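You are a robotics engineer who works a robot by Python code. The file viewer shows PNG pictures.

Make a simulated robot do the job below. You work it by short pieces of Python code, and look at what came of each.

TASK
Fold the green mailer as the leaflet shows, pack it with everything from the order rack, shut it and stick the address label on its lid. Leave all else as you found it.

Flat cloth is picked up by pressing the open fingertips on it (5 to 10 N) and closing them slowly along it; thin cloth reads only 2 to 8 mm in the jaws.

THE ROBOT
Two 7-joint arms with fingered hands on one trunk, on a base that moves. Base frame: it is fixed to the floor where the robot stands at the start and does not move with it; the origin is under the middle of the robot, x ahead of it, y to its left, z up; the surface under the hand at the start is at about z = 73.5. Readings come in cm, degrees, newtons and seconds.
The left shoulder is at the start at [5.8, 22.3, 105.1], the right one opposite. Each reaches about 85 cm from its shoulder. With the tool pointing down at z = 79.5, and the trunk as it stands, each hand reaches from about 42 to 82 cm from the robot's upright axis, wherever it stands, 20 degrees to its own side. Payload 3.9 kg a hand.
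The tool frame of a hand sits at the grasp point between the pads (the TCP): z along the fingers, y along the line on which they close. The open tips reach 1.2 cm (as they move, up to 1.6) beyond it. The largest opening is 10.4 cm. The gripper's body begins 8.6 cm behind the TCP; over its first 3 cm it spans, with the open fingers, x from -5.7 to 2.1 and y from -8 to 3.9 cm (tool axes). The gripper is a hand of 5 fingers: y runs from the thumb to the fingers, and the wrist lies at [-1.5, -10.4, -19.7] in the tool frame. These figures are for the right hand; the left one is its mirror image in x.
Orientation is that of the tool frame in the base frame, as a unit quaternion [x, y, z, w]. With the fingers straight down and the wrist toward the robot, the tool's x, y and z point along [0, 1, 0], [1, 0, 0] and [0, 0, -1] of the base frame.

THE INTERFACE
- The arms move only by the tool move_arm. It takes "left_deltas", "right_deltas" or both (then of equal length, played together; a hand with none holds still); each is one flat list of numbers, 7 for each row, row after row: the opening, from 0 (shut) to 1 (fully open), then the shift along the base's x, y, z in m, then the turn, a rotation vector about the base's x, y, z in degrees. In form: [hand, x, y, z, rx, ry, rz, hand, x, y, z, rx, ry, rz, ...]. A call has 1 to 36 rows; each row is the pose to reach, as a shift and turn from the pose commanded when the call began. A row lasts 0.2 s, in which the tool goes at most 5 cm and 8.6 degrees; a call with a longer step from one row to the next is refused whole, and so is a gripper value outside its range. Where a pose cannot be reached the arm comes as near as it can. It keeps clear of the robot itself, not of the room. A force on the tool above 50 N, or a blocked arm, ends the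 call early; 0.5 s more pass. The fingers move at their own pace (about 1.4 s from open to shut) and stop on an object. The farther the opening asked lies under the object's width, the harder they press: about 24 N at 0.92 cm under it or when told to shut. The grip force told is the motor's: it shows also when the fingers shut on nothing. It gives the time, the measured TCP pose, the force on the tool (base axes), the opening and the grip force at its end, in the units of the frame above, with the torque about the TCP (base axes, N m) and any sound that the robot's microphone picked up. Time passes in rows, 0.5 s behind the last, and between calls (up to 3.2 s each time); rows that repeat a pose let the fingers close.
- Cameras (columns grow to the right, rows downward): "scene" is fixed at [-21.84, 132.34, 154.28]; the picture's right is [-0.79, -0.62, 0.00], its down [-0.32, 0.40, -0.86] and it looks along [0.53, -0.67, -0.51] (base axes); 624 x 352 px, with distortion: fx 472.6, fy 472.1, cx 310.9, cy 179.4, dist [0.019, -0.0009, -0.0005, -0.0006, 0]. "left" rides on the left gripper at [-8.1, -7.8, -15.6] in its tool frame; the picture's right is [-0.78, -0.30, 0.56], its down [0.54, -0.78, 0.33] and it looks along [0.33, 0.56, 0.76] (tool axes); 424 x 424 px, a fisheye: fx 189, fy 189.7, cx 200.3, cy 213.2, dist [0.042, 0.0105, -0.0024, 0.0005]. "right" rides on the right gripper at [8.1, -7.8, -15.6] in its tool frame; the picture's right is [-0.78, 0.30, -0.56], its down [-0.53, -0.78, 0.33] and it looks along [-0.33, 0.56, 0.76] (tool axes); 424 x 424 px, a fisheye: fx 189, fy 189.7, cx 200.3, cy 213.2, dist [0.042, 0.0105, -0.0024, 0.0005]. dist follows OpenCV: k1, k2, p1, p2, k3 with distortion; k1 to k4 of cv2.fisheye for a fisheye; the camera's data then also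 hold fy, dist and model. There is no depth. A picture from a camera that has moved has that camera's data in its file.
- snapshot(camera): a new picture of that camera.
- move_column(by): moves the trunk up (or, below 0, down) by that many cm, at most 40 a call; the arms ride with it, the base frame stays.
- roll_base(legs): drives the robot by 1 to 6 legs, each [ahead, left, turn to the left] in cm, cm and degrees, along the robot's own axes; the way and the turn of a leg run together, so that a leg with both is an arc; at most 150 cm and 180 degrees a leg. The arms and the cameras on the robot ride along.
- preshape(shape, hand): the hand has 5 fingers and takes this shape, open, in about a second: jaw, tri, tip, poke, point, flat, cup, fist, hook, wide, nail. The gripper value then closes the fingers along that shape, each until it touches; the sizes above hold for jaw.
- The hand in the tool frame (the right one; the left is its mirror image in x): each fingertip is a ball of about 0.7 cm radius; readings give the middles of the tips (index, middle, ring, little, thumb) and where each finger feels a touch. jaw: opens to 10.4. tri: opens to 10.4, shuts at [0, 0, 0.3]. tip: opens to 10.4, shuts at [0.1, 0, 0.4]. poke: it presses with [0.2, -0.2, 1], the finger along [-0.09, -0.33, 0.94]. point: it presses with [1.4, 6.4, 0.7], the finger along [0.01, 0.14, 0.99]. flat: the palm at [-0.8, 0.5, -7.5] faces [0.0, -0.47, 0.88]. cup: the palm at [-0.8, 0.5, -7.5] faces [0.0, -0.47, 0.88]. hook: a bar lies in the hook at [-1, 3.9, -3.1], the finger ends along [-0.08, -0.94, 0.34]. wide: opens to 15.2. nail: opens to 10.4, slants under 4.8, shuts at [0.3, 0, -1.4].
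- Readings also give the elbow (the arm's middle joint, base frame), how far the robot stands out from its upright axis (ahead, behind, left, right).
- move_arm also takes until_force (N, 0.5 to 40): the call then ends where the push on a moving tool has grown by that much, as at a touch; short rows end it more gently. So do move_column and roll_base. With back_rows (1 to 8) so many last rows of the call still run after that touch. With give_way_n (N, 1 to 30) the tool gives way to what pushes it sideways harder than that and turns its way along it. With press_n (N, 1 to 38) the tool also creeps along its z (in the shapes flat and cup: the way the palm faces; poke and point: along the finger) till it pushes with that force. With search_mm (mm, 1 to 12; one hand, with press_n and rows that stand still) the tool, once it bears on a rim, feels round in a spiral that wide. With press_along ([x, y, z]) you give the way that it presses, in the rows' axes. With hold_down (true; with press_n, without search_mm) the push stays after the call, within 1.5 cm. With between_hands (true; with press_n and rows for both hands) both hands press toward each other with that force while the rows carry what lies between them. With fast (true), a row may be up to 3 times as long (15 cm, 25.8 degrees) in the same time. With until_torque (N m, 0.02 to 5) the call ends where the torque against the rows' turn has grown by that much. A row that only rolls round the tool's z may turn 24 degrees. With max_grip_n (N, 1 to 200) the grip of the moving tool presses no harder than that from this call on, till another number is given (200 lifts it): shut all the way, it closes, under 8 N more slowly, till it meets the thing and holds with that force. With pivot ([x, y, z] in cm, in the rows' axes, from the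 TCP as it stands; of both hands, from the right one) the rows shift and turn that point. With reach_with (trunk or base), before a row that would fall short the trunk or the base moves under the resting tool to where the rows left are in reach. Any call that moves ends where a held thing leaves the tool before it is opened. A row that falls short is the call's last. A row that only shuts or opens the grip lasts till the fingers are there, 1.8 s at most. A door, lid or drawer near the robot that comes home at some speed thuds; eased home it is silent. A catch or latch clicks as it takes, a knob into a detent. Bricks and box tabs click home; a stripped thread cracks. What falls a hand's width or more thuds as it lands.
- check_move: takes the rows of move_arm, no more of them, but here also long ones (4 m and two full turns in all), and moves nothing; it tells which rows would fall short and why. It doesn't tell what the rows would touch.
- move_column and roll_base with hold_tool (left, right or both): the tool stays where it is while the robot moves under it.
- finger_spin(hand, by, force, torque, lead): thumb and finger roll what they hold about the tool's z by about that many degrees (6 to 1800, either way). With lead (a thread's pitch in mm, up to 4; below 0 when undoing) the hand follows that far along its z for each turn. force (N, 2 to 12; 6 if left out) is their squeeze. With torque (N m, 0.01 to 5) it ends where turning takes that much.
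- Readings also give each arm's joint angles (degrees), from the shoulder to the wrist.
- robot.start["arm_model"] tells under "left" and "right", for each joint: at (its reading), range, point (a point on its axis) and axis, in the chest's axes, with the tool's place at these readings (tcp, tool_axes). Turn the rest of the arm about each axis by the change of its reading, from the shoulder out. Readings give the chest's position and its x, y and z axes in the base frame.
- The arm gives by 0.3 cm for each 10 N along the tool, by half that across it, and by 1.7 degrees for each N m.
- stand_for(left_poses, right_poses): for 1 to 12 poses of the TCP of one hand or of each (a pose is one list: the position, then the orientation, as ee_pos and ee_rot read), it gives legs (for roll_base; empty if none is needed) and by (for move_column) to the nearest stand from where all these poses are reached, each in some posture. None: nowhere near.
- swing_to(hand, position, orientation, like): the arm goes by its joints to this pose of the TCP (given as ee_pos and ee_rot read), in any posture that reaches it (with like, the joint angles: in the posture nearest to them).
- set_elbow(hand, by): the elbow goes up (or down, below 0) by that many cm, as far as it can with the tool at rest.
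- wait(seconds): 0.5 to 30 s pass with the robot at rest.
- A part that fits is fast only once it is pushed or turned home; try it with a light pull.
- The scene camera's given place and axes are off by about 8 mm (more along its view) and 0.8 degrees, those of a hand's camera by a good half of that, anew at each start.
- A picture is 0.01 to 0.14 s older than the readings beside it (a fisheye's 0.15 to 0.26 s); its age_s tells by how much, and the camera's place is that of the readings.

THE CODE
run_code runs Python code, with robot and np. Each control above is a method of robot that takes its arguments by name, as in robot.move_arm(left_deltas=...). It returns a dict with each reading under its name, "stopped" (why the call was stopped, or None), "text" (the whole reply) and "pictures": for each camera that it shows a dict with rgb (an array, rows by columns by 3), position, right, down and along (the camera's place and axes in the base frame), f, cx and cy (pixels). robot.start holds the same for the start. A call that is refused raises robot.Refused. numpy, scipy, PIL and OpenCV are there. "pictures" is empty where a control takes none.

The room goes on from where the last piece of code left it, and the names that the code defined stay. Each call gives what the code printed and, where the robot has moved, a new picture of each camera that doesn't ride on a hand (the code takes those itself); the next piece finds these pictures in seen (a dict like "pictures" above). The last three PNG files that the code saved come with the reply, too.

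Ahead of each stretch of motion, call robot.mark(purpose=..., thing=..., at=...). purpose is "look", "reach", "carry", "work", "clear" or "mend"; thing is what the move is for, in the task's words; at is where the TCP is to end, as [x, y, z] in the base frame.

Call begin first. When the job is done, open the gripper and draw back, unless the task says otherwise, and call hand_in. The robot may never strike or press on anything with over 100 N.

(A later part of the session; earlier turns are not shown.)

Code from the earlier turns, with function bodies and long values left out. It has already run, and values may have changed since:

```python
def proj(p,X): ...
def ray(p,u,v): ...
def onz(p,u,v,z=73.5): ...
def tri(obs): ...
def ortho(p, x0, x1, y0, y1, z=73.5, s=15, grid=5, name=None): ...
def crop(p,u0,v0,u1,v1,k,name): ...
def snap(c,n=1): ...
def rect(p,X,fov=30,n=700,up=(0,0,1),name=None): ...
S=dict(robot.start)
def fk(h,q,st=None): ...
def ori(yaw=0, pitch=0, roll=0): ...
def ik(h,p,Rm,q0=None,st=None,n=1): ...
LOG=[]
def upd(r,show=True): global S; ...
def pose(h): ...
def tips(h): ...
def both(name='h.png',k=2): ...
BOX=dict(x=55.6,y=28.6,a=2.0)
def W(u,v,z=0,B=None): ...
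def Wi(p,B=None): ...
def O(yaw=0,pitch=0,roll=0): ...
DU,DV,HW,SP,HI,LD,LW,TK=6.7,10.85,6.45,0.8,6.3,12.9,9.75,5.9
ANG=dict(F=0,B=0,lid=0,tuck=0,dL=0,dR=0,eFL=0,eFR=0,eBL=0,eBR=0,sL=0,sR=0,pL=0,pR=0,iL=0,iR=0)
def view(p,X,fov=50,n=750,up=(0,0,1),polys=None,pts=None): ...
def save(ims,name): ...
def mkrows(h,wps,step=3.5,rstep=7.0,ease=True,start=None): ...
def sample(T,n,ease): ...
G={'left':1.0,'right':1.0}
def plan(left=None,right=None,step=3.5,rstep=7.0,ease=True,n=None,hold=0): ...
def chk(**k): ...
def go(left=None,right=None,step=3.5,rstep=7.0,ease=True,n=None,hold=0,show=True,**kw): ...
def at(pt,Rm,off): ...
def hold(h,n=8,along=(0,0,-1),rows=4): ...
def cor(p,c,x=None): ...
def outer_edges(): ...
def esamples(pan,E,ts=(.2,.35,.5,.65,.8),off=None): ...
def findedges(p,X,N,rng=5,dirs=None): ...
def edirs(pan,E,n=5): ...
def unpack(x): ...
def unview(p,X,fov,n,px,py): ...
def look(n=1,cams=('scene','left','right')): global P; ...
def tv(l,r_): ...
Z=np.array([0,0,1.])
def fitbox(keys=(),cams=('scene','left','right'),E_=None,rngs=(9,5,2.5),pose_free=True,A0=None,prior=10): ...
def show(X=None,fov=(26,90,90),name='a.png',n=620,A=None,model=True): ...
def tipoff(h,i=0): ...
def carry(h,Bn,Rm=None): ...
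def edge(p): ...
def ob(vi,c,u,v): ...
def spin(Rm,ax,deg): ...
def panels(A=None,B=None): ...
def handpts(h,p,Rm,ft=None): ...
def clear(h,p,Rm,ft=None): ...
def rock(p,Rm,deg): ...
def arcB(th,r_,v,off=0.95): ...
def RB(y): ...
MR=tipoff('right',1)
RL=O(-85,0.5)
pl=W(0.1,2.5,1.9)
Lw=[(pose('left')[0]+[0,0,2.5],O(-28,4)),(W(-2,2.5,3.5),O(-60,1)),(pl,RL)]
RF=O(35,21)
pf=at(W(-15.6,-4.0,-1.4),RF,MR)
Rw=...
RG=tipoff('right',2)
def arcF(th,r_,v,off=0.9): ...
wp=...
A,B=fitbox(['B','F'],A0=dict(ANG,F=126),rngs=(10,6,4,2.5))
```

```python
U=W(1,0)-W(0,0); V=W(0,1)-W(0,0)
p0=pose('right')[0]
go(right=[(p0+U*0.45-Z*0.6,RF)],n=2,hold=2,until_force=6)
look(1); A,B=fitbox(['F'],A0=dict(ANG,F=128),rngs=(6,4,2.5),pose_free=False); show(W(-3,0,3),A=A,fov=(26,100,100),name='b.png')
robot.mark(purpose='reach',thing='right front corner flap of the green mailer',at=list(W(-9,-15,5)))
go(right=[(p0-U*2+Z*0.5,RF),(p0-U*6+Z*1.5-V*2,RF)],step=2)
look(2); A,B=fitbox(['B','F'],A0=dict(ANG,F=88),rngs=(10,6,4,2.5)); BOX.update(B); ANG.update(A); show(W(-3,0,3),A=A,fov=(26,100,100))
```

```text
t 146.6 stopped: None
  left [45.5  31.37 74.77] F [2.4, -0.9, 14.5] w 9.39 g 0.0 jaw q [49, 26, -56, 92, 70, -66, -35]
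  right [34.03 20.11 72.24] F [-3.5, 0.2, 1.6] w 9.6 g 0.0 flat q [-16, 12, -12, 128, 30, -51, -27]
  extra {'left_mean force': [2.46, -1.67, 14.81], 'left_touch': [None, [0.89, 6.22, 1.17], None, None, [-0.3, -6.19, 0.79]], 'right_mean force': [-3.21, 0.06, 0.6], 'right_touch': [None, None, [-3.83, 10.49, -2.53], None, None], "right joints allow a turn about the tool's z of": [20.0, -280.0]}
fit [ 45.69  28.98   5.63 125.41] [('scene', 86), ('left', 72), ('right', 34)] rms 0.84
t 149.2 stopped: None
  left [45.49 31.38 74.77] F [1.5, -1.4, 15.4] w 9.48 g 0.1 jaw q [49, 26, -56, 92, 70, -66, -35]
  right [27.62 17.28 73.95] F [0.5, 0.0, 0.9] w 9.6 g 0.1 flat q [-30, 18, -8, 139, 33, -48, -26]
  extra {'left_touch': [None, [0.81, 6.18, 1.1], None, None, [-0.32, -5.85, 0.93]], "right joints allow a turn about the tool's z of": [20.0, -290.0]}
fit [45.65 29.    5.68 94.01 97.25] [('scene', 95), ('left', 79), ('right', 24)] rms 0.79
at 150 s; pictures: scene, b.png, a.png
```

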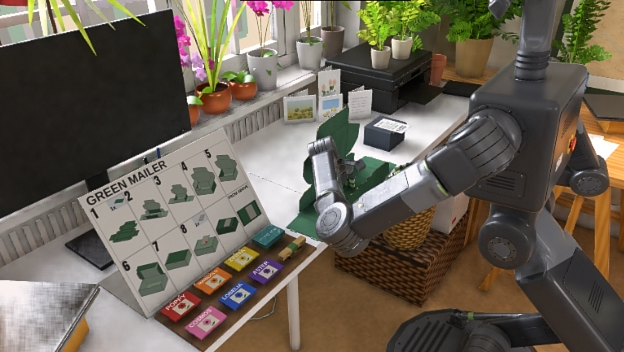

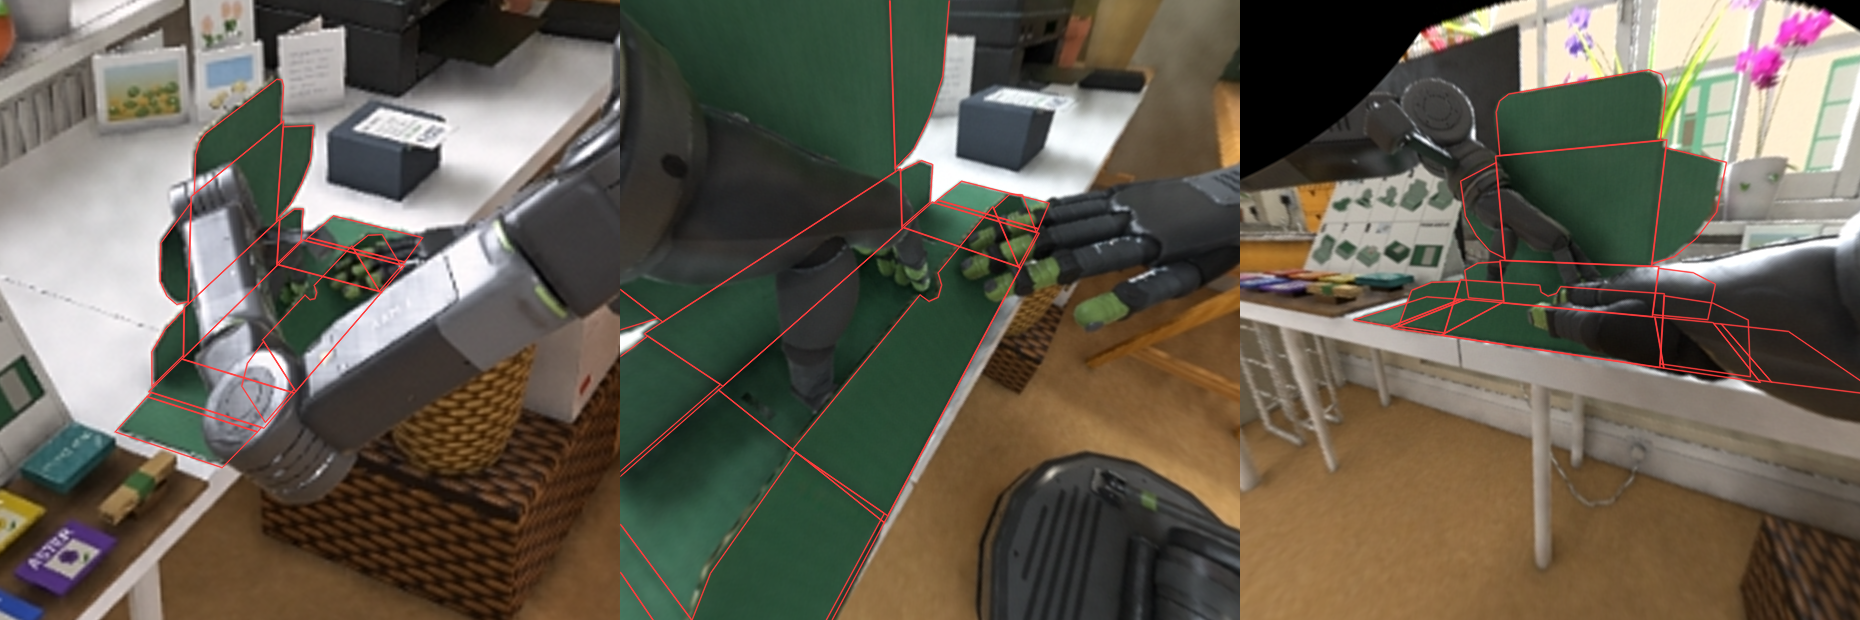

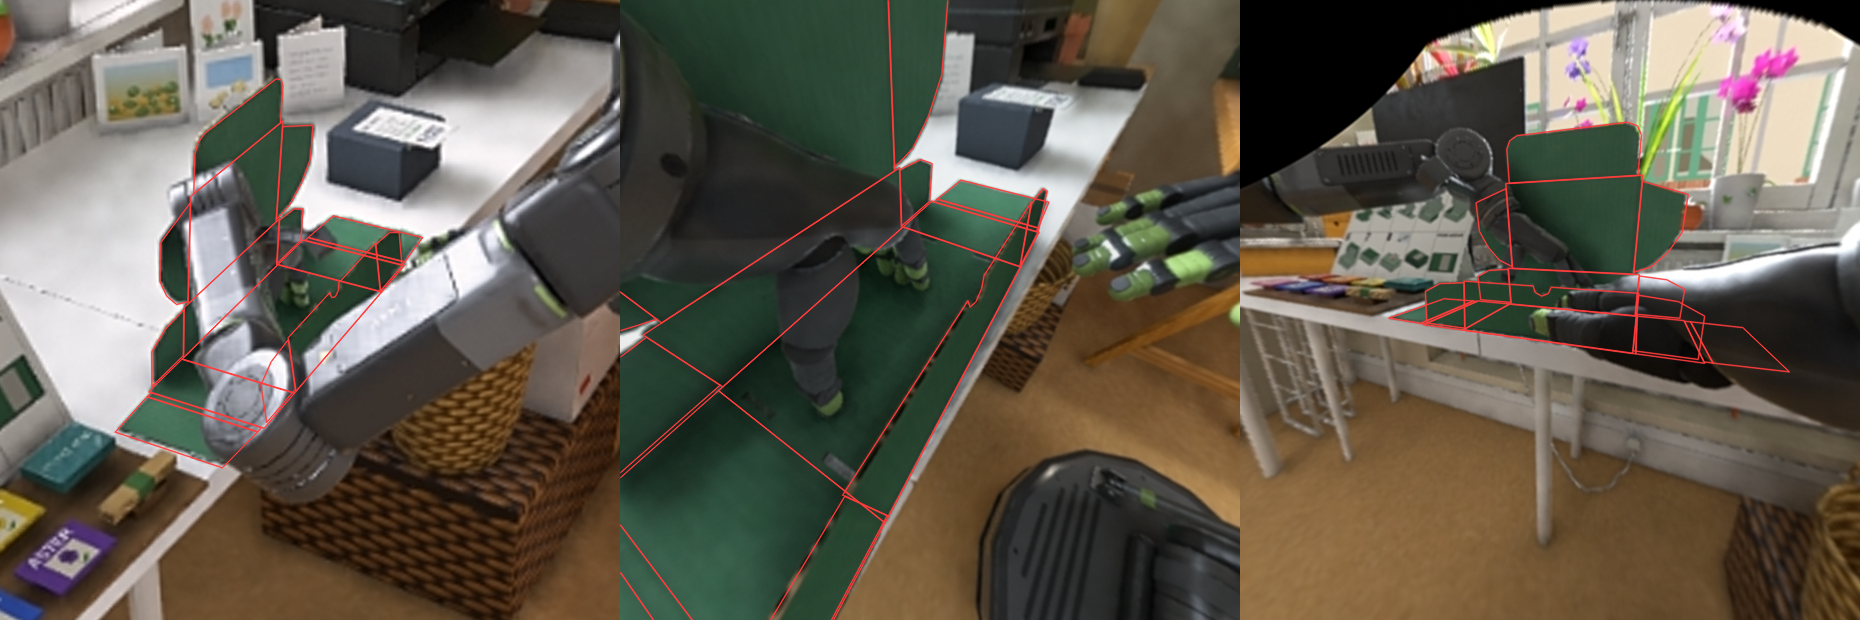

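```python
r=upd(robot.preshape(shape='poke',hand='right'),False); G['right']=1.0
PR=np.array([0.25,0.2,0.3])
def arcE(e,g,s,r_=4.3,z=3.6,off=0.85,lean=0.3):
    # g: -1 front, +1 back; s: +1 left, -1 right
    t=np.radians(e); return W(g*(DU-lean-r_*np.sin(t)+off*np.cos(t)),s*(10.55+r_*np.cos(t)+off*np.sin(t)),z)
RE=O(52,28)
p1=at(W(-9.2,-15,3.6),RE,PR)
wp=[(at(W(-12,-14,5),O(45,25),PR),O(45,25)),(p1,RE)]
chk(right=wp+[(at(arcE(e,-1,-1),RE,PR),RE) for e in (0,45,90,130)])
go(right=wp,step=2.5)
print(S['right_fingertips'],Wi(tips('right')))
look(1); show(W(-3,-10,3),fov=(20,70,70))
```

```text
9 rows: every row is in reach
right fingertips at the last pose, as now bent (base frame): [[44.2, 20.5, 77.2], [43.6, 17.3, 81.0], [44.5, 15.8, 81.6], [45.4, 14.8, 82.2], [42.4, 18.6, 80.8]]
t 155.5 stopped: None
  left [45.57 31.34 74.81] F [2.0, -2.7, 15.6] w 9.35 g 0.1 jaw q [49, 26, -56, 92, 70, -66, -35]
  right [38.11 12.56 77.47] F [-0.6, -0.3, -0.4] w 0.0 g 0.0 poke q [-5, 37, -4, 120, 78, -50, -47]
  extra {'left_touch': [None, [0.74, 6.06, 1.02], None, None, [-0.38, -6.09, 0.93]], "right joints allow a turn about the tool's z of": [70.0, -250.0]}
[[0.25, 0.14, 0.33], [-0.9, -0.4, -4.68], [-2.5, -0.7, -5.46], [-3.73, -0.94, -6.19], [0.6, -0.36, -4.12]] [[ -9.15 -15.24   3.74]
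 [ -9.97 -18.17   7.92]
 [ -9.1  -19.66   8.47]
 [ -8.47 -20.85   9.  ]
 [-10.97 -17.02   7.45]]
at 156 s; pictures: scene, a.png
```

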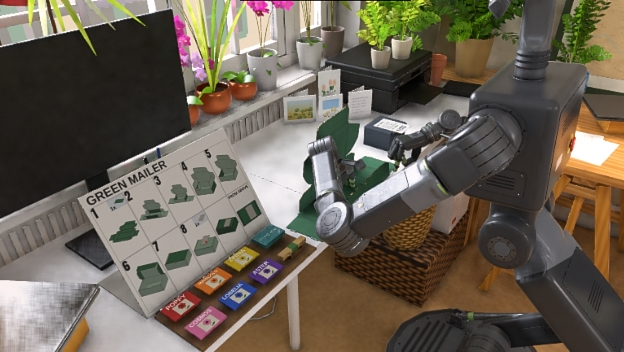

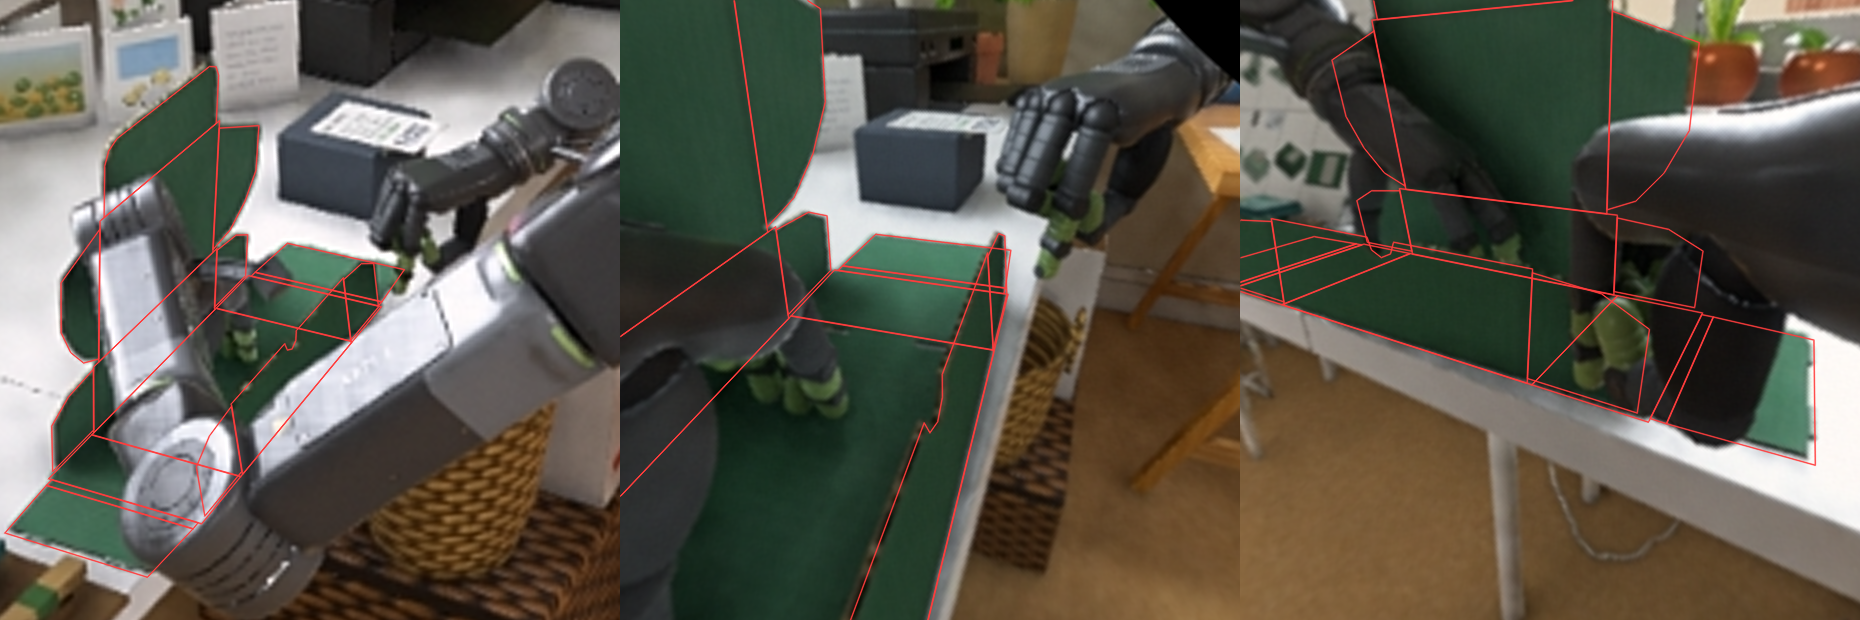

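```python
robot.mark(purpose='work',thing='fold in the right front corner flap',at=list(at(arcE(124,-1,-1),RE,PR)))
wp=[(at(arcE(e,-1,-1,lean=l),RE,PR),RE) for e,l in ((0,.4),(15,.6),(30,.6),(50,.4),(70,.3),(90,.2),(108,0.1),(124,0))]
go(right=wp,step=0.8,until_force=8,hold=2)
print(Wi(tips('right')))
look(1); ANG.update(eFR=120,F=90); show(W(-3,-10,3),fov=(20,70,70))
```

```text
t 159.2 stopped: stopped in row 9 (right hand): the force on the tool changed by as much as was asked; the commanded pose now lies on the row's line, as far along as the tool got
  left [45.84 31.46 74.96] F [1.6, 0.3, 1.9] w 9.77 g 0.0 jaw q [49, 27, -55, 92, 70, -66, -35]
  right [42.91 13.65 76.97] F [-0.8, -2.0, 0.4] w 0.0 g 0.0 poke q [5, 34, -10, 112, 76, -52, -46]
  extra {'left_touch': [None, [0.71, 5.61, 1.34], None, None, None], 'right_touch': [[-0.35, 0.64, 1.19], None, None, None, None], "right joints allow a turn about the tool's z of": [70.0, -250.0], 'stopped in row 9 (right hand)': "the force on the tool changed by as much as was asked; the commanded pose now lies on the row's line, as far along as the tool got"}
[[ -4.11 -14.58   3.25]
 [ -5.09 -17.56   7.43]
 [ -4.21 -19.04   7.97]
 [ -3.59 -20.23   8.51]
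 [ -6.09 -16.4    6.95]]
at 160 s; pictures: scene, a.png
```

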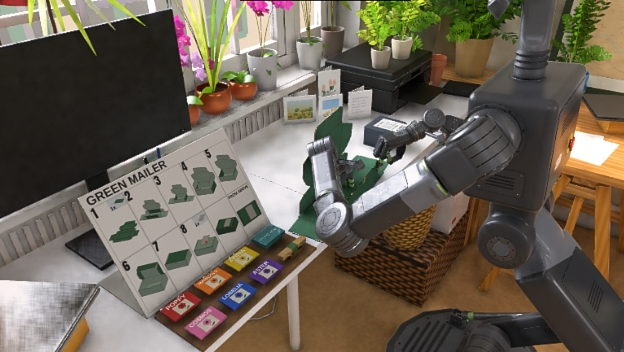

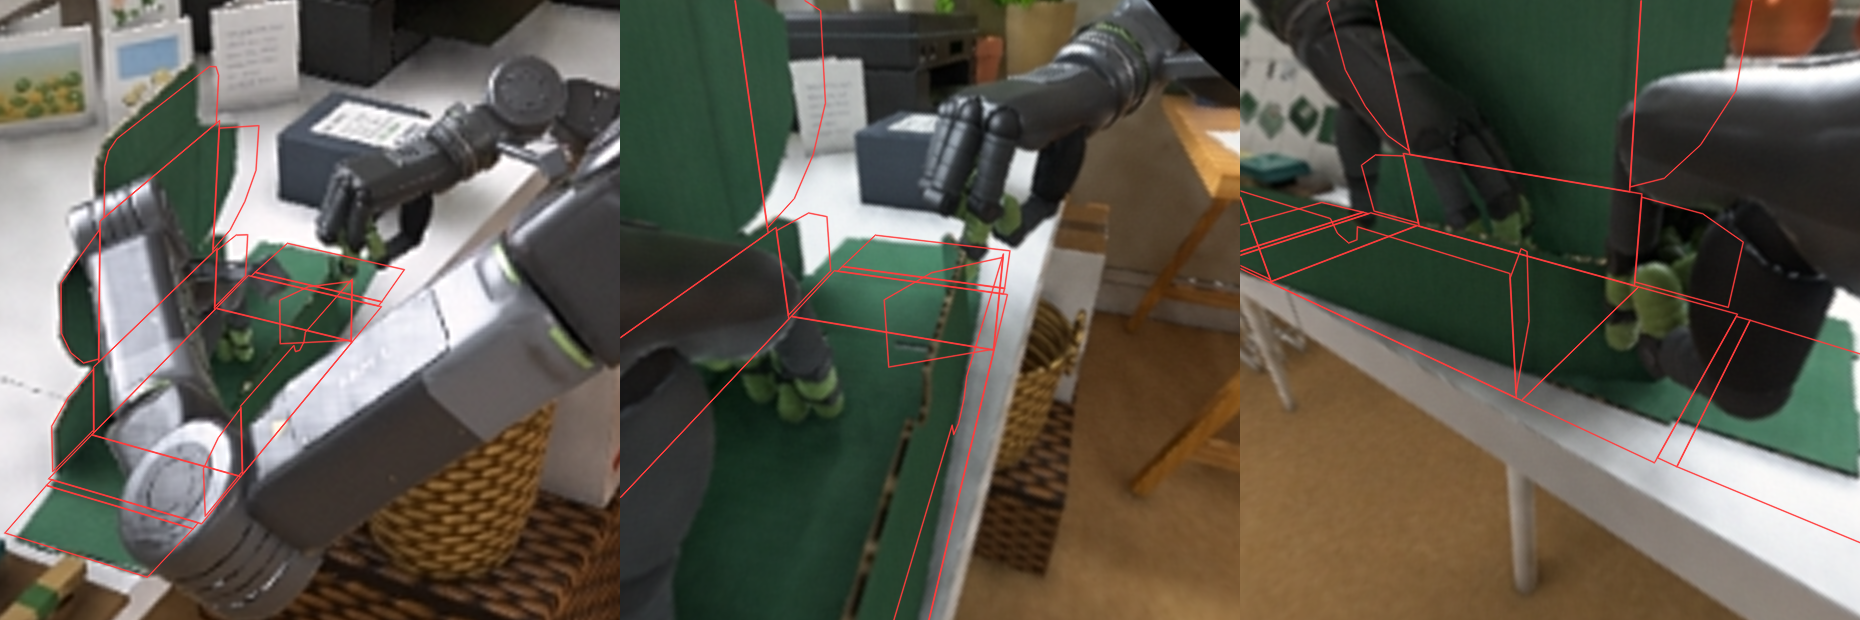

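```python
ANG.update(eFR=10,F=105); BOX['a']=11
look(2); A,B=fitbox(['B','F','eFR'],rngs=(16,10,6,4,2.5)); BOX.update(B); ANG.update(A); show(W(-2,-3,3),A=A,fov=(26,100,100)); print(Wi(tips('left')),Wi(tips('right')))
print(LOG[-1][:600])
```

```text
fit [ 46.55  29.49  11.68  93.27 103.45  24.46] [('scene', 85), ('left', 55), ('right', 23)] rms 0.94
[[-0.99 -3.86  1.33]
 [ 0.65 -3.37  1.1 ]
 [ 2.38 -4.02  1.59]
 [ 3.89 -3.68  3.57]
 [-0.2   7.96  0.99]] [[ -6.59 -14.36   3.25]
 [ -7.87 -17.22   7.43]
 [ -7.16 -18.79   7.97]
 [ -6.66 -20.04   8.51]
 [ -8.75 -15.97   6.95]]
time_s: 159.2
left_ee_pos: [45.84, 31.46, 74.96]
left_ee_rot: [0.995, 0.093, 0.008, 0.015]
left_wrist_force: [1.6, 0.3, 1.9]
left_ft_torque: [-0.12, -0.06, 0.04]
left_width: 9.77
left_grasp_force: 0.0
left_shape: jaw
left_fingertips: [[-0.6, 5.94, 0.31], [1.03, 5.41, 0.54], [2.78, 6.04, 0.1], [4.31, 5.74, -1.87], [-0.02, -5.9, 0.28]]
left_touch: [-, [0.71, 5.61, 1.34], -, -, -]
left_joint angles: [49.0, 26.6, -55.1, 91.9, 70.4, -65.7, -35.0]
left_elbow: [23.13, 63.73, 90.8]
right_ee_pos: [42.91, 13.65, 76.97]
right_ee_rot: [0.271, 0.932, 0.23, 0.066]
right_wrist_force: [-0.8, -2.0, 0.4]
right_
at 160 s; pictures: a.png
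```

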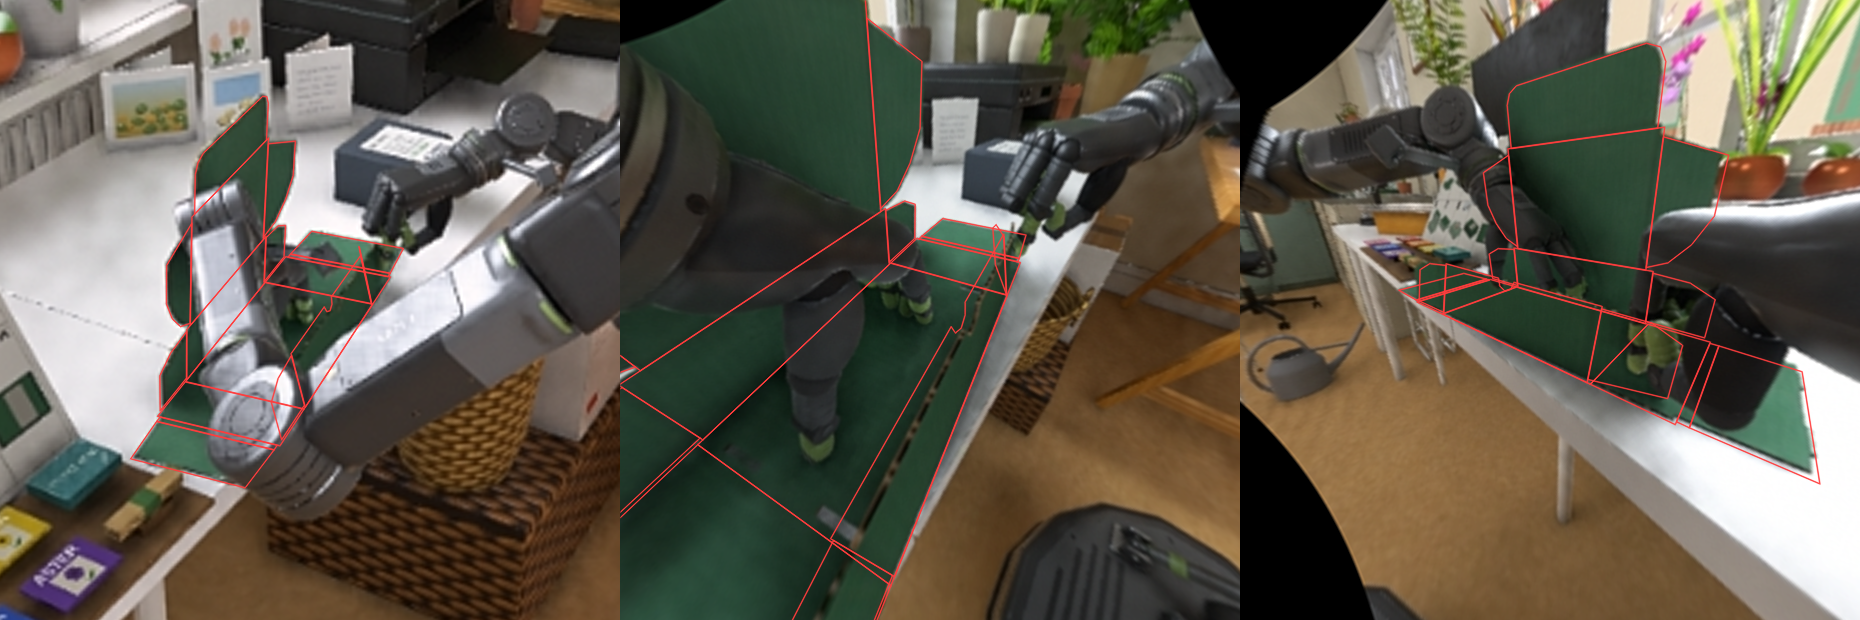

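```python
robot.mark(purpose='mend',thing='brace the walls of the green mailer from inside',at=list(W(-1.15,3.8,1.3)))
ANG.update(F=96,eFR=15)
RL=O(-40,0.5,6); pl=W(-1.15,3.6,1.75)
ft=np.array([[-0.6,5.85,0.3],[1.1,5.89,0.38],[2.8,6.0,0.1],[4.3,5.72,-1.88],[0,-5.95,0.2]])
print(Wi(ft@RL.T+pl))
RE=O(45,28)
go(left=[(pose('left')[0]+Z*0.6,None),(W(-0.9,3.2,2.0),O(-60,0.5,3)),(pl,RL)],right=[(at(W(-8.8,-15.6,2.6),RE,PR),RE)],rstep=6,show=False)
go(left=[(pl-Z*0.9,RL)],step=0.3,ease=False,until_force=5,show=False)
hold('left',18)
look(2); A,B=fitbox(['B'],rngs=(10,6,4,2.5)); BOX.update(B); ANG.update(A); show(W(-2,-3,3),A=dict(A,F=90),fov=(26,100,100)); print(Wi(tips('left')),Wi(tips('right')))
```

```text
[[ 2.97 -0.6   1.44]
 [ 4.09  0.68  1.54]
 [ 5.24  1.88  2.  ]
 [ 5.84  3.06  4.12]
 [-5.69  7.44  1.5 ]]
t 166.0 stopped: None
  left [44.84 32.63 74.73] F [-0.7, 1.1, 17.9] w 9.94 g 0.2 jaw q [36, 23, -54, 110, 17, -76, 28]
  right [41.14 12.04 76.28] F [0.1, 0.6, -1.1] w 0.0 g 0.1 poke q [0, 36, -7, 113, 80, -50, -50]
  extra {'left_mean force': [-0.65, 0.69, 12.68], 'left_still pressing with': 18, 'left_touch': [None, [0.69, 6.18, 1.08], None, None, [-0.08, -5.96, 0.72]], 'right_mean force': [0.05, 0.22, -0.2], "left joints allow a turn about the tool's z of": [210.0, -80.0]}
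fit [46.68 29.59 14.27 89.74] [('scene', 88), ('left', 63), ('right', 18)] rms 0.72
[[ 2.95 -1.05  1.04]
 [ 4.07  0.19  1.14]
 [ 5.28  1.35  1.61]
 [ 5.9   2.56  3.72]
 [-5.4   7.52  0.95]] [[ -9.8  -15.4    2.56]
 [-10.98 -18.04   6.71]
 [-10.37 -19.65   7.26]
 [ -9.94 -20.93   7.79]
 [-11.78 -16.74   6.24]]
at 166 s; pictures: scene, a.png
```

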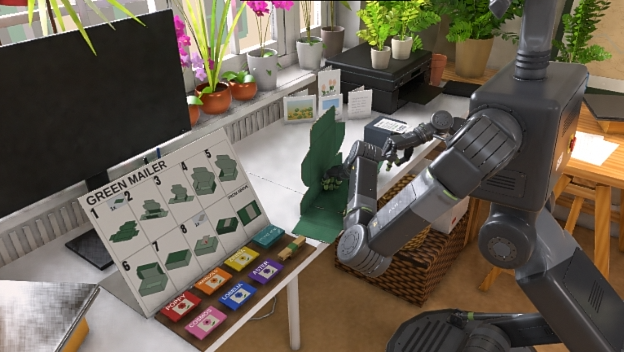

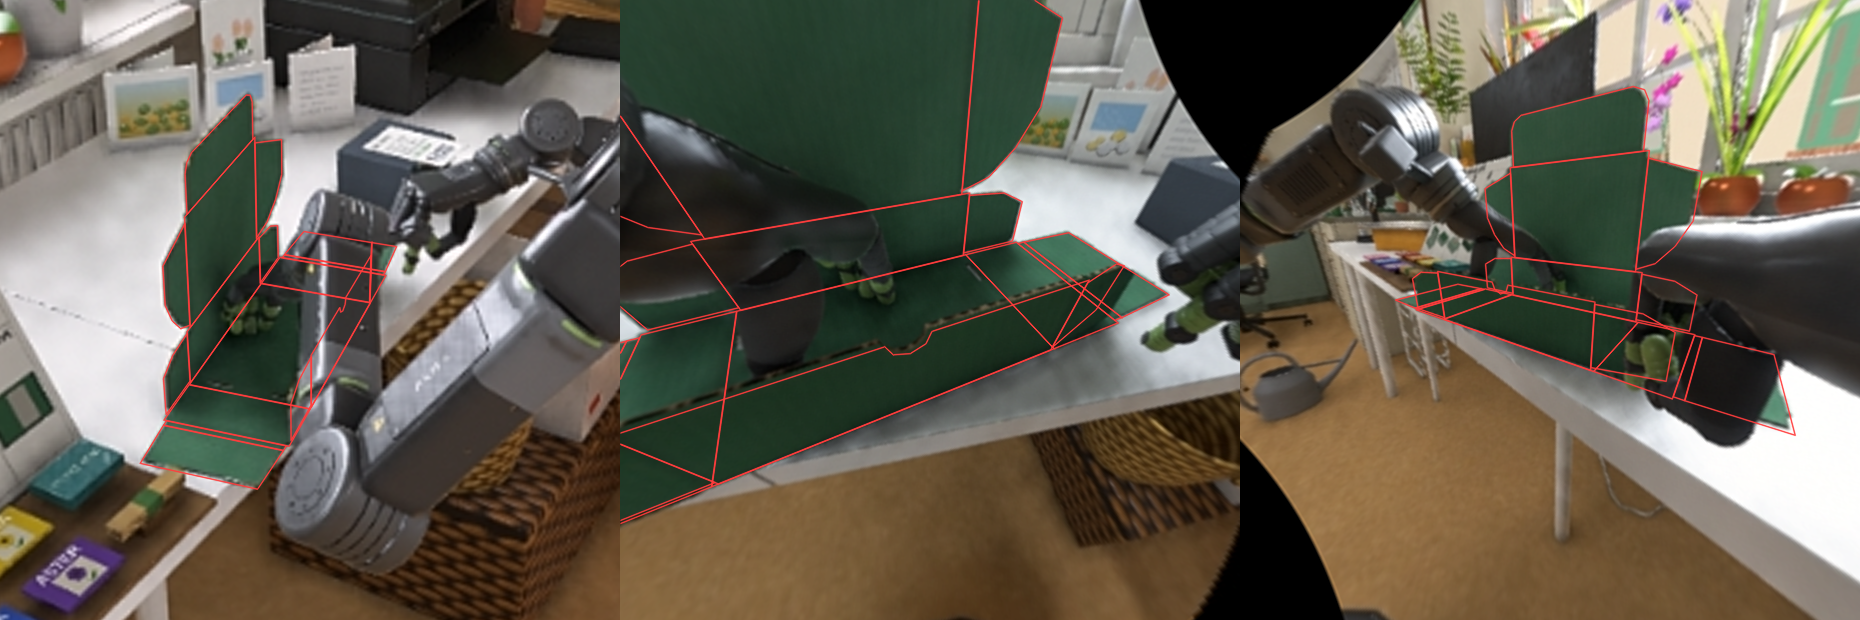

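```python
robot.mark(purpose='work',thing='fold in the right front corner flap',at=list(at(arcE(124,-1,-1),RE,PR)))
RE=O(35,27)
wp=[(at(arcE(e,-1,-1,r_=r_,z=z,lean=l),RE,PR),RE) for e,l,r_,z in ((-3,0,5.2,1.9),(10,.2,5.2,1.9),(22,.2,5.2,1.9),(35,.2,5.2,1.9),(50,.2,5.1,2.1))]
go(right=wp,step=0.8,until_force=6,hold=2)
print(Wi(tips('right')))
look(2); A,B=fitbox(['B'],rngs=(10,6,4,2.5)); BOX.update(B); ANG.update(A); show(W(-4,-10,3),A=dict(A,F=94,eFR=48),fov=(20,70,70))
```

```text
t 170.6 stopped: None
  left [44.99 32.66 74.65] F [-0.7, 1.8, 17.3] w 9.98 g 0.1 jaw q [36, 24, -54, 110, 17, -76, 28]
  right [47.18 14.38 75.8 ] F [-0.6, -0.3, -1.0] w 0.0 g 0.0 poke q [10, 29, -12, 107, 65, -48, -38]
  extra {'left_mean force': [-1.18, 1.82, 17.36], 'left_still pressing with': 18, 'left_touch': [None, [0.66, 6.24, 1.14], None, None, [-0.11, -6.34, 0.44]], 'right_mean force': [-0.37, -0.98, -0.03], 'right_touch': [[0.55, 0.95, 0.5], None, None, None, None], "right joints allow a turn about the tool's z of": [60.0, -250.0]}
[[ -3.18 -14.58   2.07]
 [ -4.78 -17.03   6.29]
 [ -4.37 -18.7    6.85]
 [ -4.11 -20.02   7.39]
 [ -5.41 -15.64   5.81]]
fit [46.65 29.66 14.23 89.22] [('scene', 85), ('left', 54), ('right', 29)] rms 0.69
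at 171 s; pictures: scene, a.png
```

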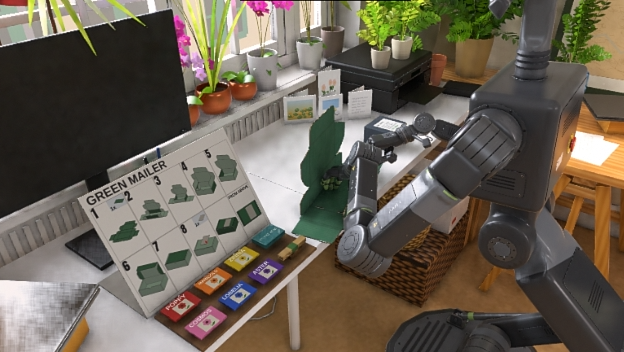

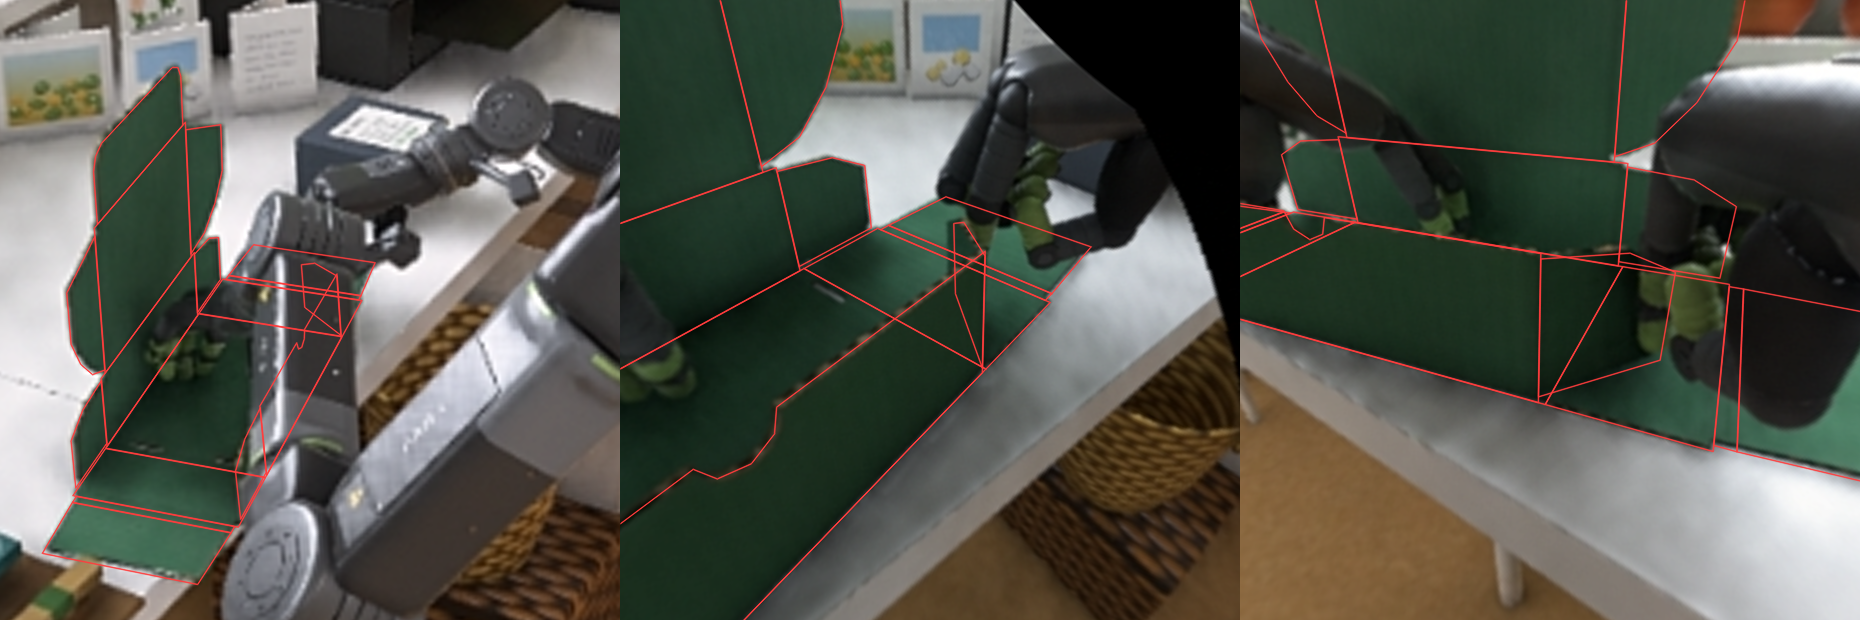

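```python
wp=[(at(arcE(e,-1,-1,r_=r_,z=z,lean=l),O(y,27),PR),O(y,27)) for e,l,r_,z,y in ((66,.2,4.9,2.9,41),(82,.2,4.6,3.5,47),(98,.1,4.5,3.6,52),(111,0,4.5,3.6,55),(123,-.1,4.5,3.6,56))]
go(right=wp,step=0.9,until_force=6,hold=3)
print(Wi(tips('right')))
look(1); show(W(-4,-10,3),A=dict(ANG,F=90,eFR=122),fov=(20,70,70),name='b.png')
robot.mark(purpose='reach',thing='right back corner flap',at=list(W(8.5,-16,2.3)))
RE=O(50,27)
wp=[(at(W(-1.8,-12,3.8),O(54,27),PR),O(54,27)),(at(W(0.5,-17,4),RE,PR),RE),(at(W(4.5,-19.2,4),RE,PR),RE)]
print([clear('right',*w) for w in wp],clear('right',at(W(8.5,-18.5,3),RE,PR),RE),clear('right',at(W(8,-15.8,1.9),RE,PR),RE))
go(right=wp[:2],step=2)
look(2); show(W(0,-10,3),A=dict(ANG,F=92,eFR=90),fov=(20,70,70))
```

```text
t 174.0 stopped: None
  left [44.99 32.66 74.64] F [-1.2, 1.8, 16.9] w 9.98 g 0.0 jaw q [36, 24, -54, 110, 17, -76, 28]
  right [46.47 20.05 77.29] F [0.6, -0.7, 0.4] w 0.0 g 0.1 poke q [22, 28, -20, 99, 80, -60, -53]
  extra {'left_mean force': [-2.56, 1.57, 17.86], 'left_still pressing with': 18, 'left_touch': [None, [0.73, 6.25, 1.14], None, None, [-0.05, -6.39, 0.5]], 'right_mean force': [0.63, -0.93, -0.37], 'right_touch': [[0.91, 1.13, -1.82], None, None, None, None], "right joints allow a turn about the tool's z of": [90.0, -160.0]}
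[[ -2.61  -9.06   3.49]
 [ -3.19 -11.82   7.78]
 [ -2.21 -13.23   8.34]
 [ -1.5  -14.37   8.88]
 [ -4.27 -10.74   7.3 ]]
[{'label': (5.6, 'wrist'), 'table': (2.9, 'i1')}, {'dispenser': (4.8, 'cuff'), 'label': (4.7, 'wrist'), 'table': (3.1, 'i1')}, {'dispenser': (4.5, 'cuff'), 'label': (4.3, 'cuff'), 'table': (3.1, 'i1')}] {'dispenser': (3.7, 'cuff'), 'label': (3.7, 'wrist'), 'table': (2.1, 'i1')} {'dispenser': (3.1, 'wrist'), 'label': (3.2, 'wrist'), 'table': (1.0, 'i1')}
t 175.7 stopped: None
  left [44.95 32.49 74.56] F [-1.1, 0.8, 17.0] w 10.01 g 0.1 jaw q [36, 24, -54, 110, 17, -76, 28]
  right [51.43 13.01 77.67] F [0.0, -0.6, -0.2] w 0.0 g 0.0 poke q [25, 31, -15, 90, 86, -61, -58]
  extra {'left_still pressing with': 18, 'left_touch': [[-0.67, 5.83, 0.89], [0.7, 6.48, 0.97], None, [4.76, 6.32, -1.58], [-0.23, -6.49, 0.46]], "right joints allow a turn about the tool's z of": [130.0, -140.0]}
at 176 s; pictures: scene, b.png, a.png
```

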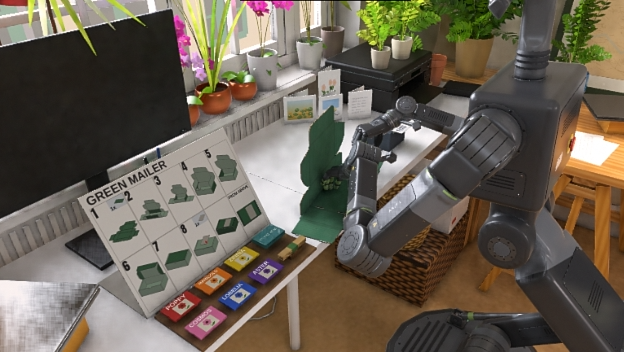

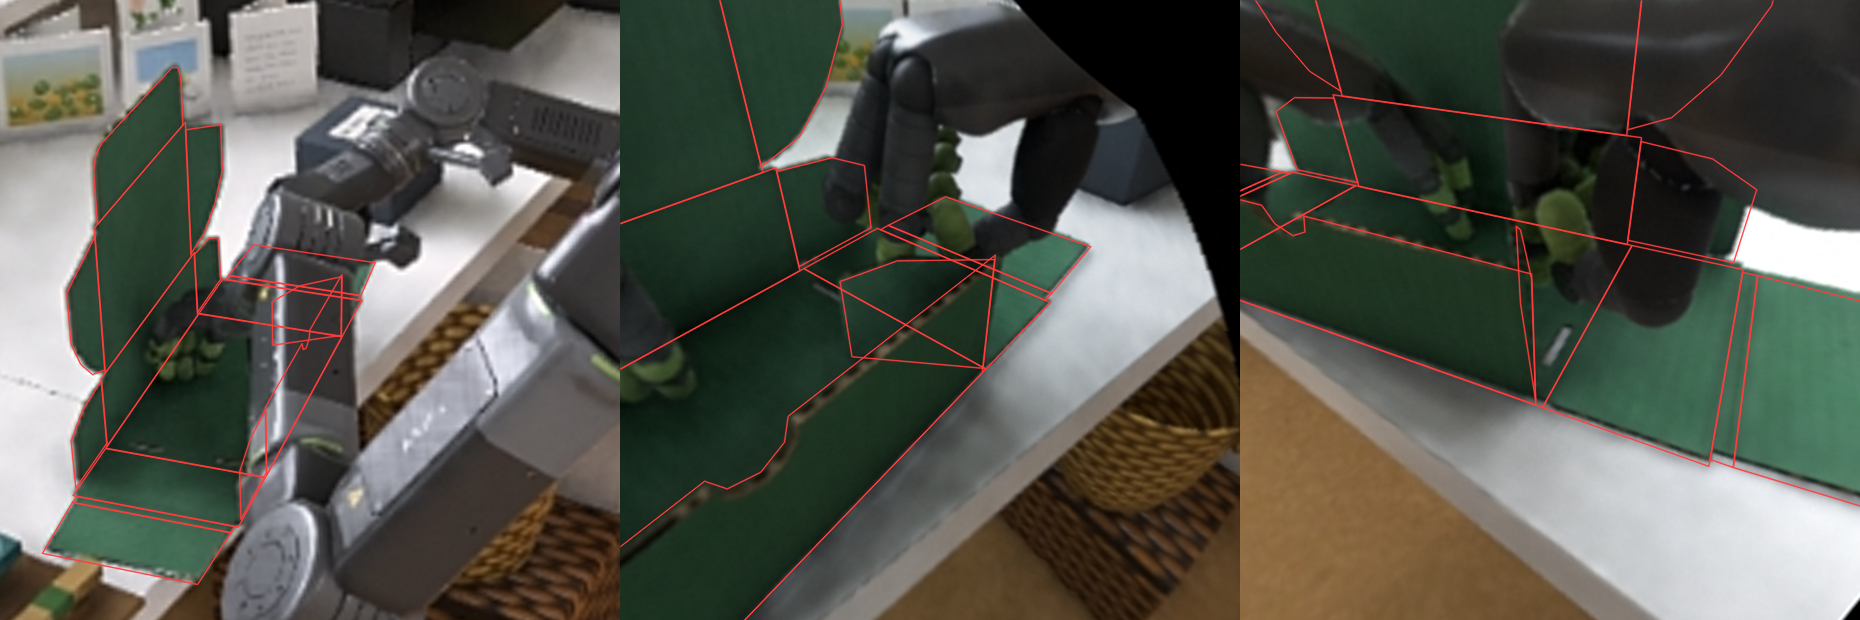

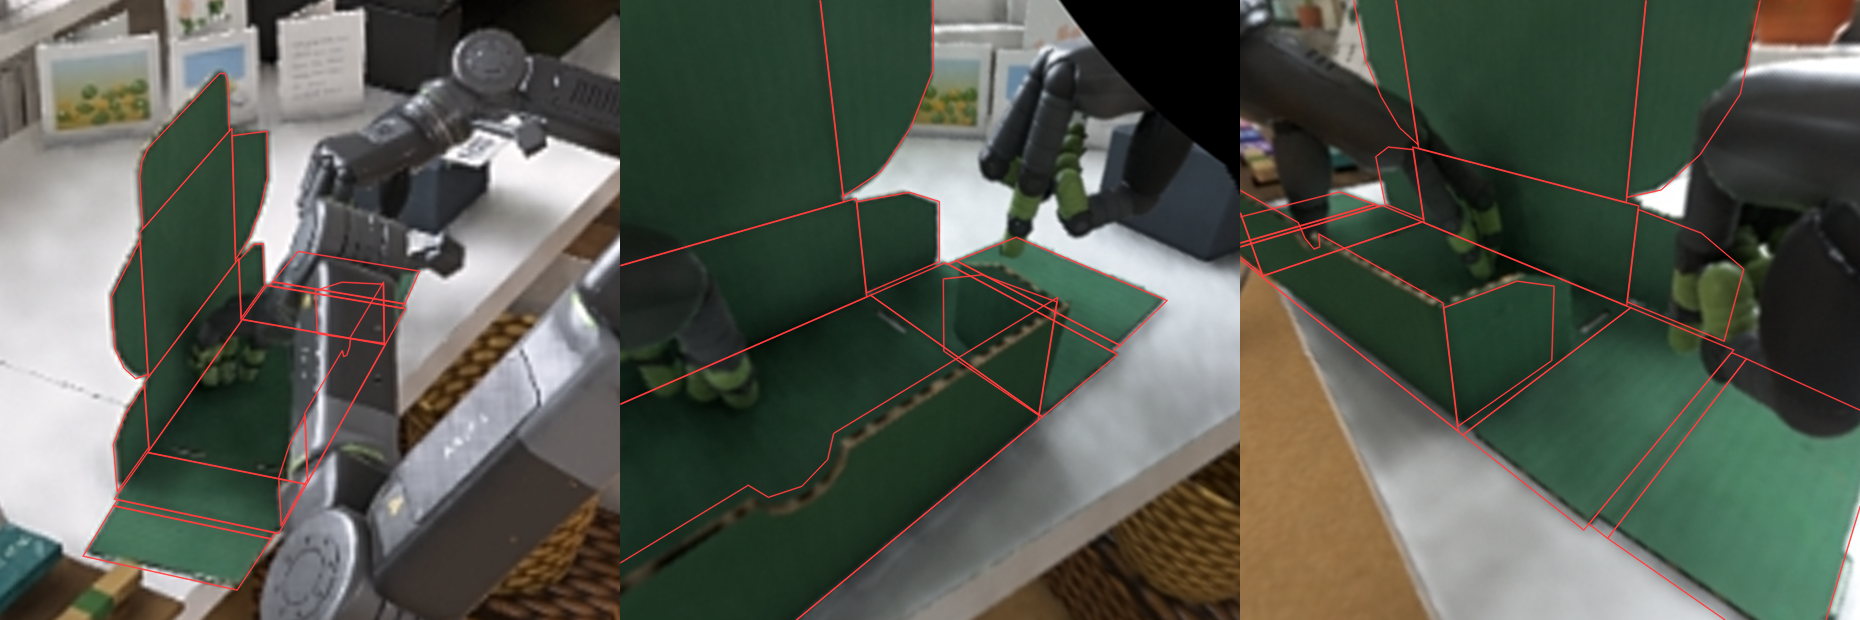

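```python
ANG.update(F=88,eFR=80)
RE=O(50,27)
go(right=[(at(W(4.5,-19.3,3.2),RE,PR),RE),(at(W(8.3,-19,2.2),RE,PR),RE),(at(W(8.4,-16,1.9),RE,PR),RE)],step=2,show=False)
robot.mark(purpose='work',thing='fold in the right back corner flap',at=list(at(arcE(128,1,-1),RE,PR)))
wp=[(at(arcE(e,1,-1,r_=r_,z=z,lean=l),O(y,27),PR),O(y,27)) for e,l,r_,z,y in ((0,0,5.2,1.9,50),(12,.1,5.2,1.9,50),(24,.1,5.2,1.9,50),(37,.1,5.2,1.9,49),(52,.1,5.1,2.2,47),(66,.1,4.9,2.9,44))]
go(right=wp,step=0.9,until_force=6,hold=1)
look(1); show(W(2,-10,4),A=dict(ANG,eBR=66),fov=(20,70,70))
```

```text
t 181.4 stopped: None
  left [45.17 32.51 74.55] F [3.0, -0.2, 18.6] w 10.22 g 0.0 jaw q [36, 24, -54, 110, 16, -75, 28]
  right [52.37 16.94 76.56] F [1.6, -0.5, -1.2] w 0.0 g 0.1 poke q [24, 26, -18, 93, 75, -54, -49]
  extra {'left_still pressing with': 18, 'left_touch': [None, [0.64, 6.13, 1.21], None, None, [-0.15, -6.74, 0.26]], 'right_touch': [[1.02, 1.16, -2.17], None, None, None, None], "right joints allow a turn about the tool's z of": [80.0, -160.0]}
at 181 s; pictures: scene, a.png
```

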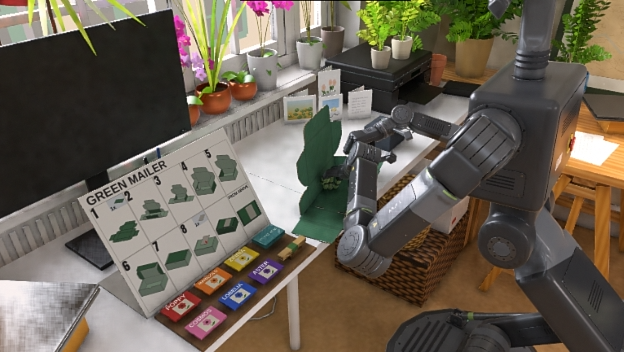

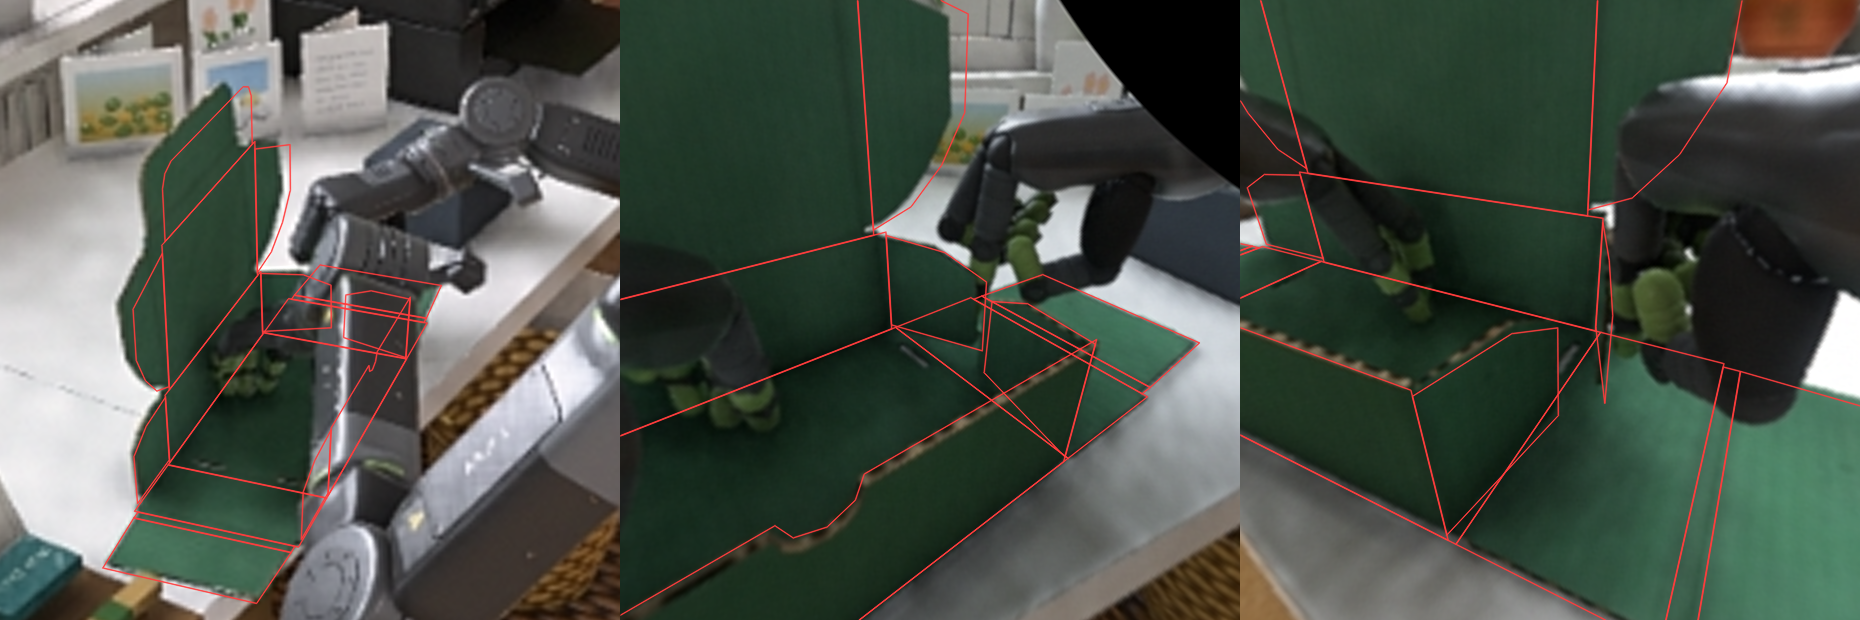

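```python
wp=[(at(arcE(e,1,-1,r_=r_,z=z,lean=l),O(y,27),PR),O(y,27)) for e,l,r_,z,y in ((82,0,4.6,3.5,46),(98,0,4.5,3.7,48),(113,-.1,4.5,3.7,50),(128,-.2,4.5,3.7,50))]
go(right=wp,step=0.9,until_force=6,hold=4)
look(1); show(W(2,-10,4),A=dict(ANG,eBR=128,B=85),fov=(20,70,70),name='b.png')
robot.mark(purpose='clear',thing='right corner flaps',at=list(W(0,-15,9)))
go(right=[(at(W(2.0,-12.3,4.2),O(50,27),PR),O(50,27)),(at(W(0.5,-14.5,8.5),O(50,25),PR),O(50,25))],step=2)
look(2); A,B=fitbox(['B'],rngs=(10,6,4,2.5)); BOX.update(B); ANG.update(A); ANG['eBR']=85; show(W(0,-8,3),fov=(20,80,80))
```

```text
t 184.5 stopped: None
  left [45.14 32.48 74.55] F [3.4, 0.1, 18.0] w 10.22 g 0.1 jaw q [36, 24, -54, 110, 16, -75, 28]
  right [51.5  21.8  77.23] F [1.0, -1.3, -0.7] w 0.0 g 0.0 poke q [28, 23, -23, 92, 73, -56, -48]
  extra {'left_mean force': [2.51, -0.74, 17.6], 'left_still pressing with': 18, 'left_touch': [None, [0.7, 6.19, 1.29], None, None, [-0.16, -6.54, 0.31]], 'right_mean force': [-0.1, -0.94, -0.12], 'right_touch': [[0.42, 0.74, 1.05], None, None, None, None], "right joints allow a turn about the tool's z of": [80.0, -150.0]}
t 186.2 stopped: None
  left [45.16 32.47 74.54] F [3.2, -1.4, 16.4] w 10.22 g 0.0 jaw q [36, 24, -54, 110, 16, -75, 28]
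  right [50.89 15.32 82.26] F [0.2, 0.3, -0.9] w 0.0 g 0.1 poke q [29, 32, -17, 98, 80, -63, -45]
  extra {'left_still pressing with': 18, 'left_touch': [None, [0.71, 6.28, 1.16], None, None, [-0.1, -6.61, 0.4]], "right joints allow a turn about the tool's z of": [140.0, -150.0]}
fit [46.67 29.65 14.47 85.26] [('scene', 80), ('left', 49), ('right', 35)] rms 1.12
at 186 s; pictures: scene, b.png, a.png
```

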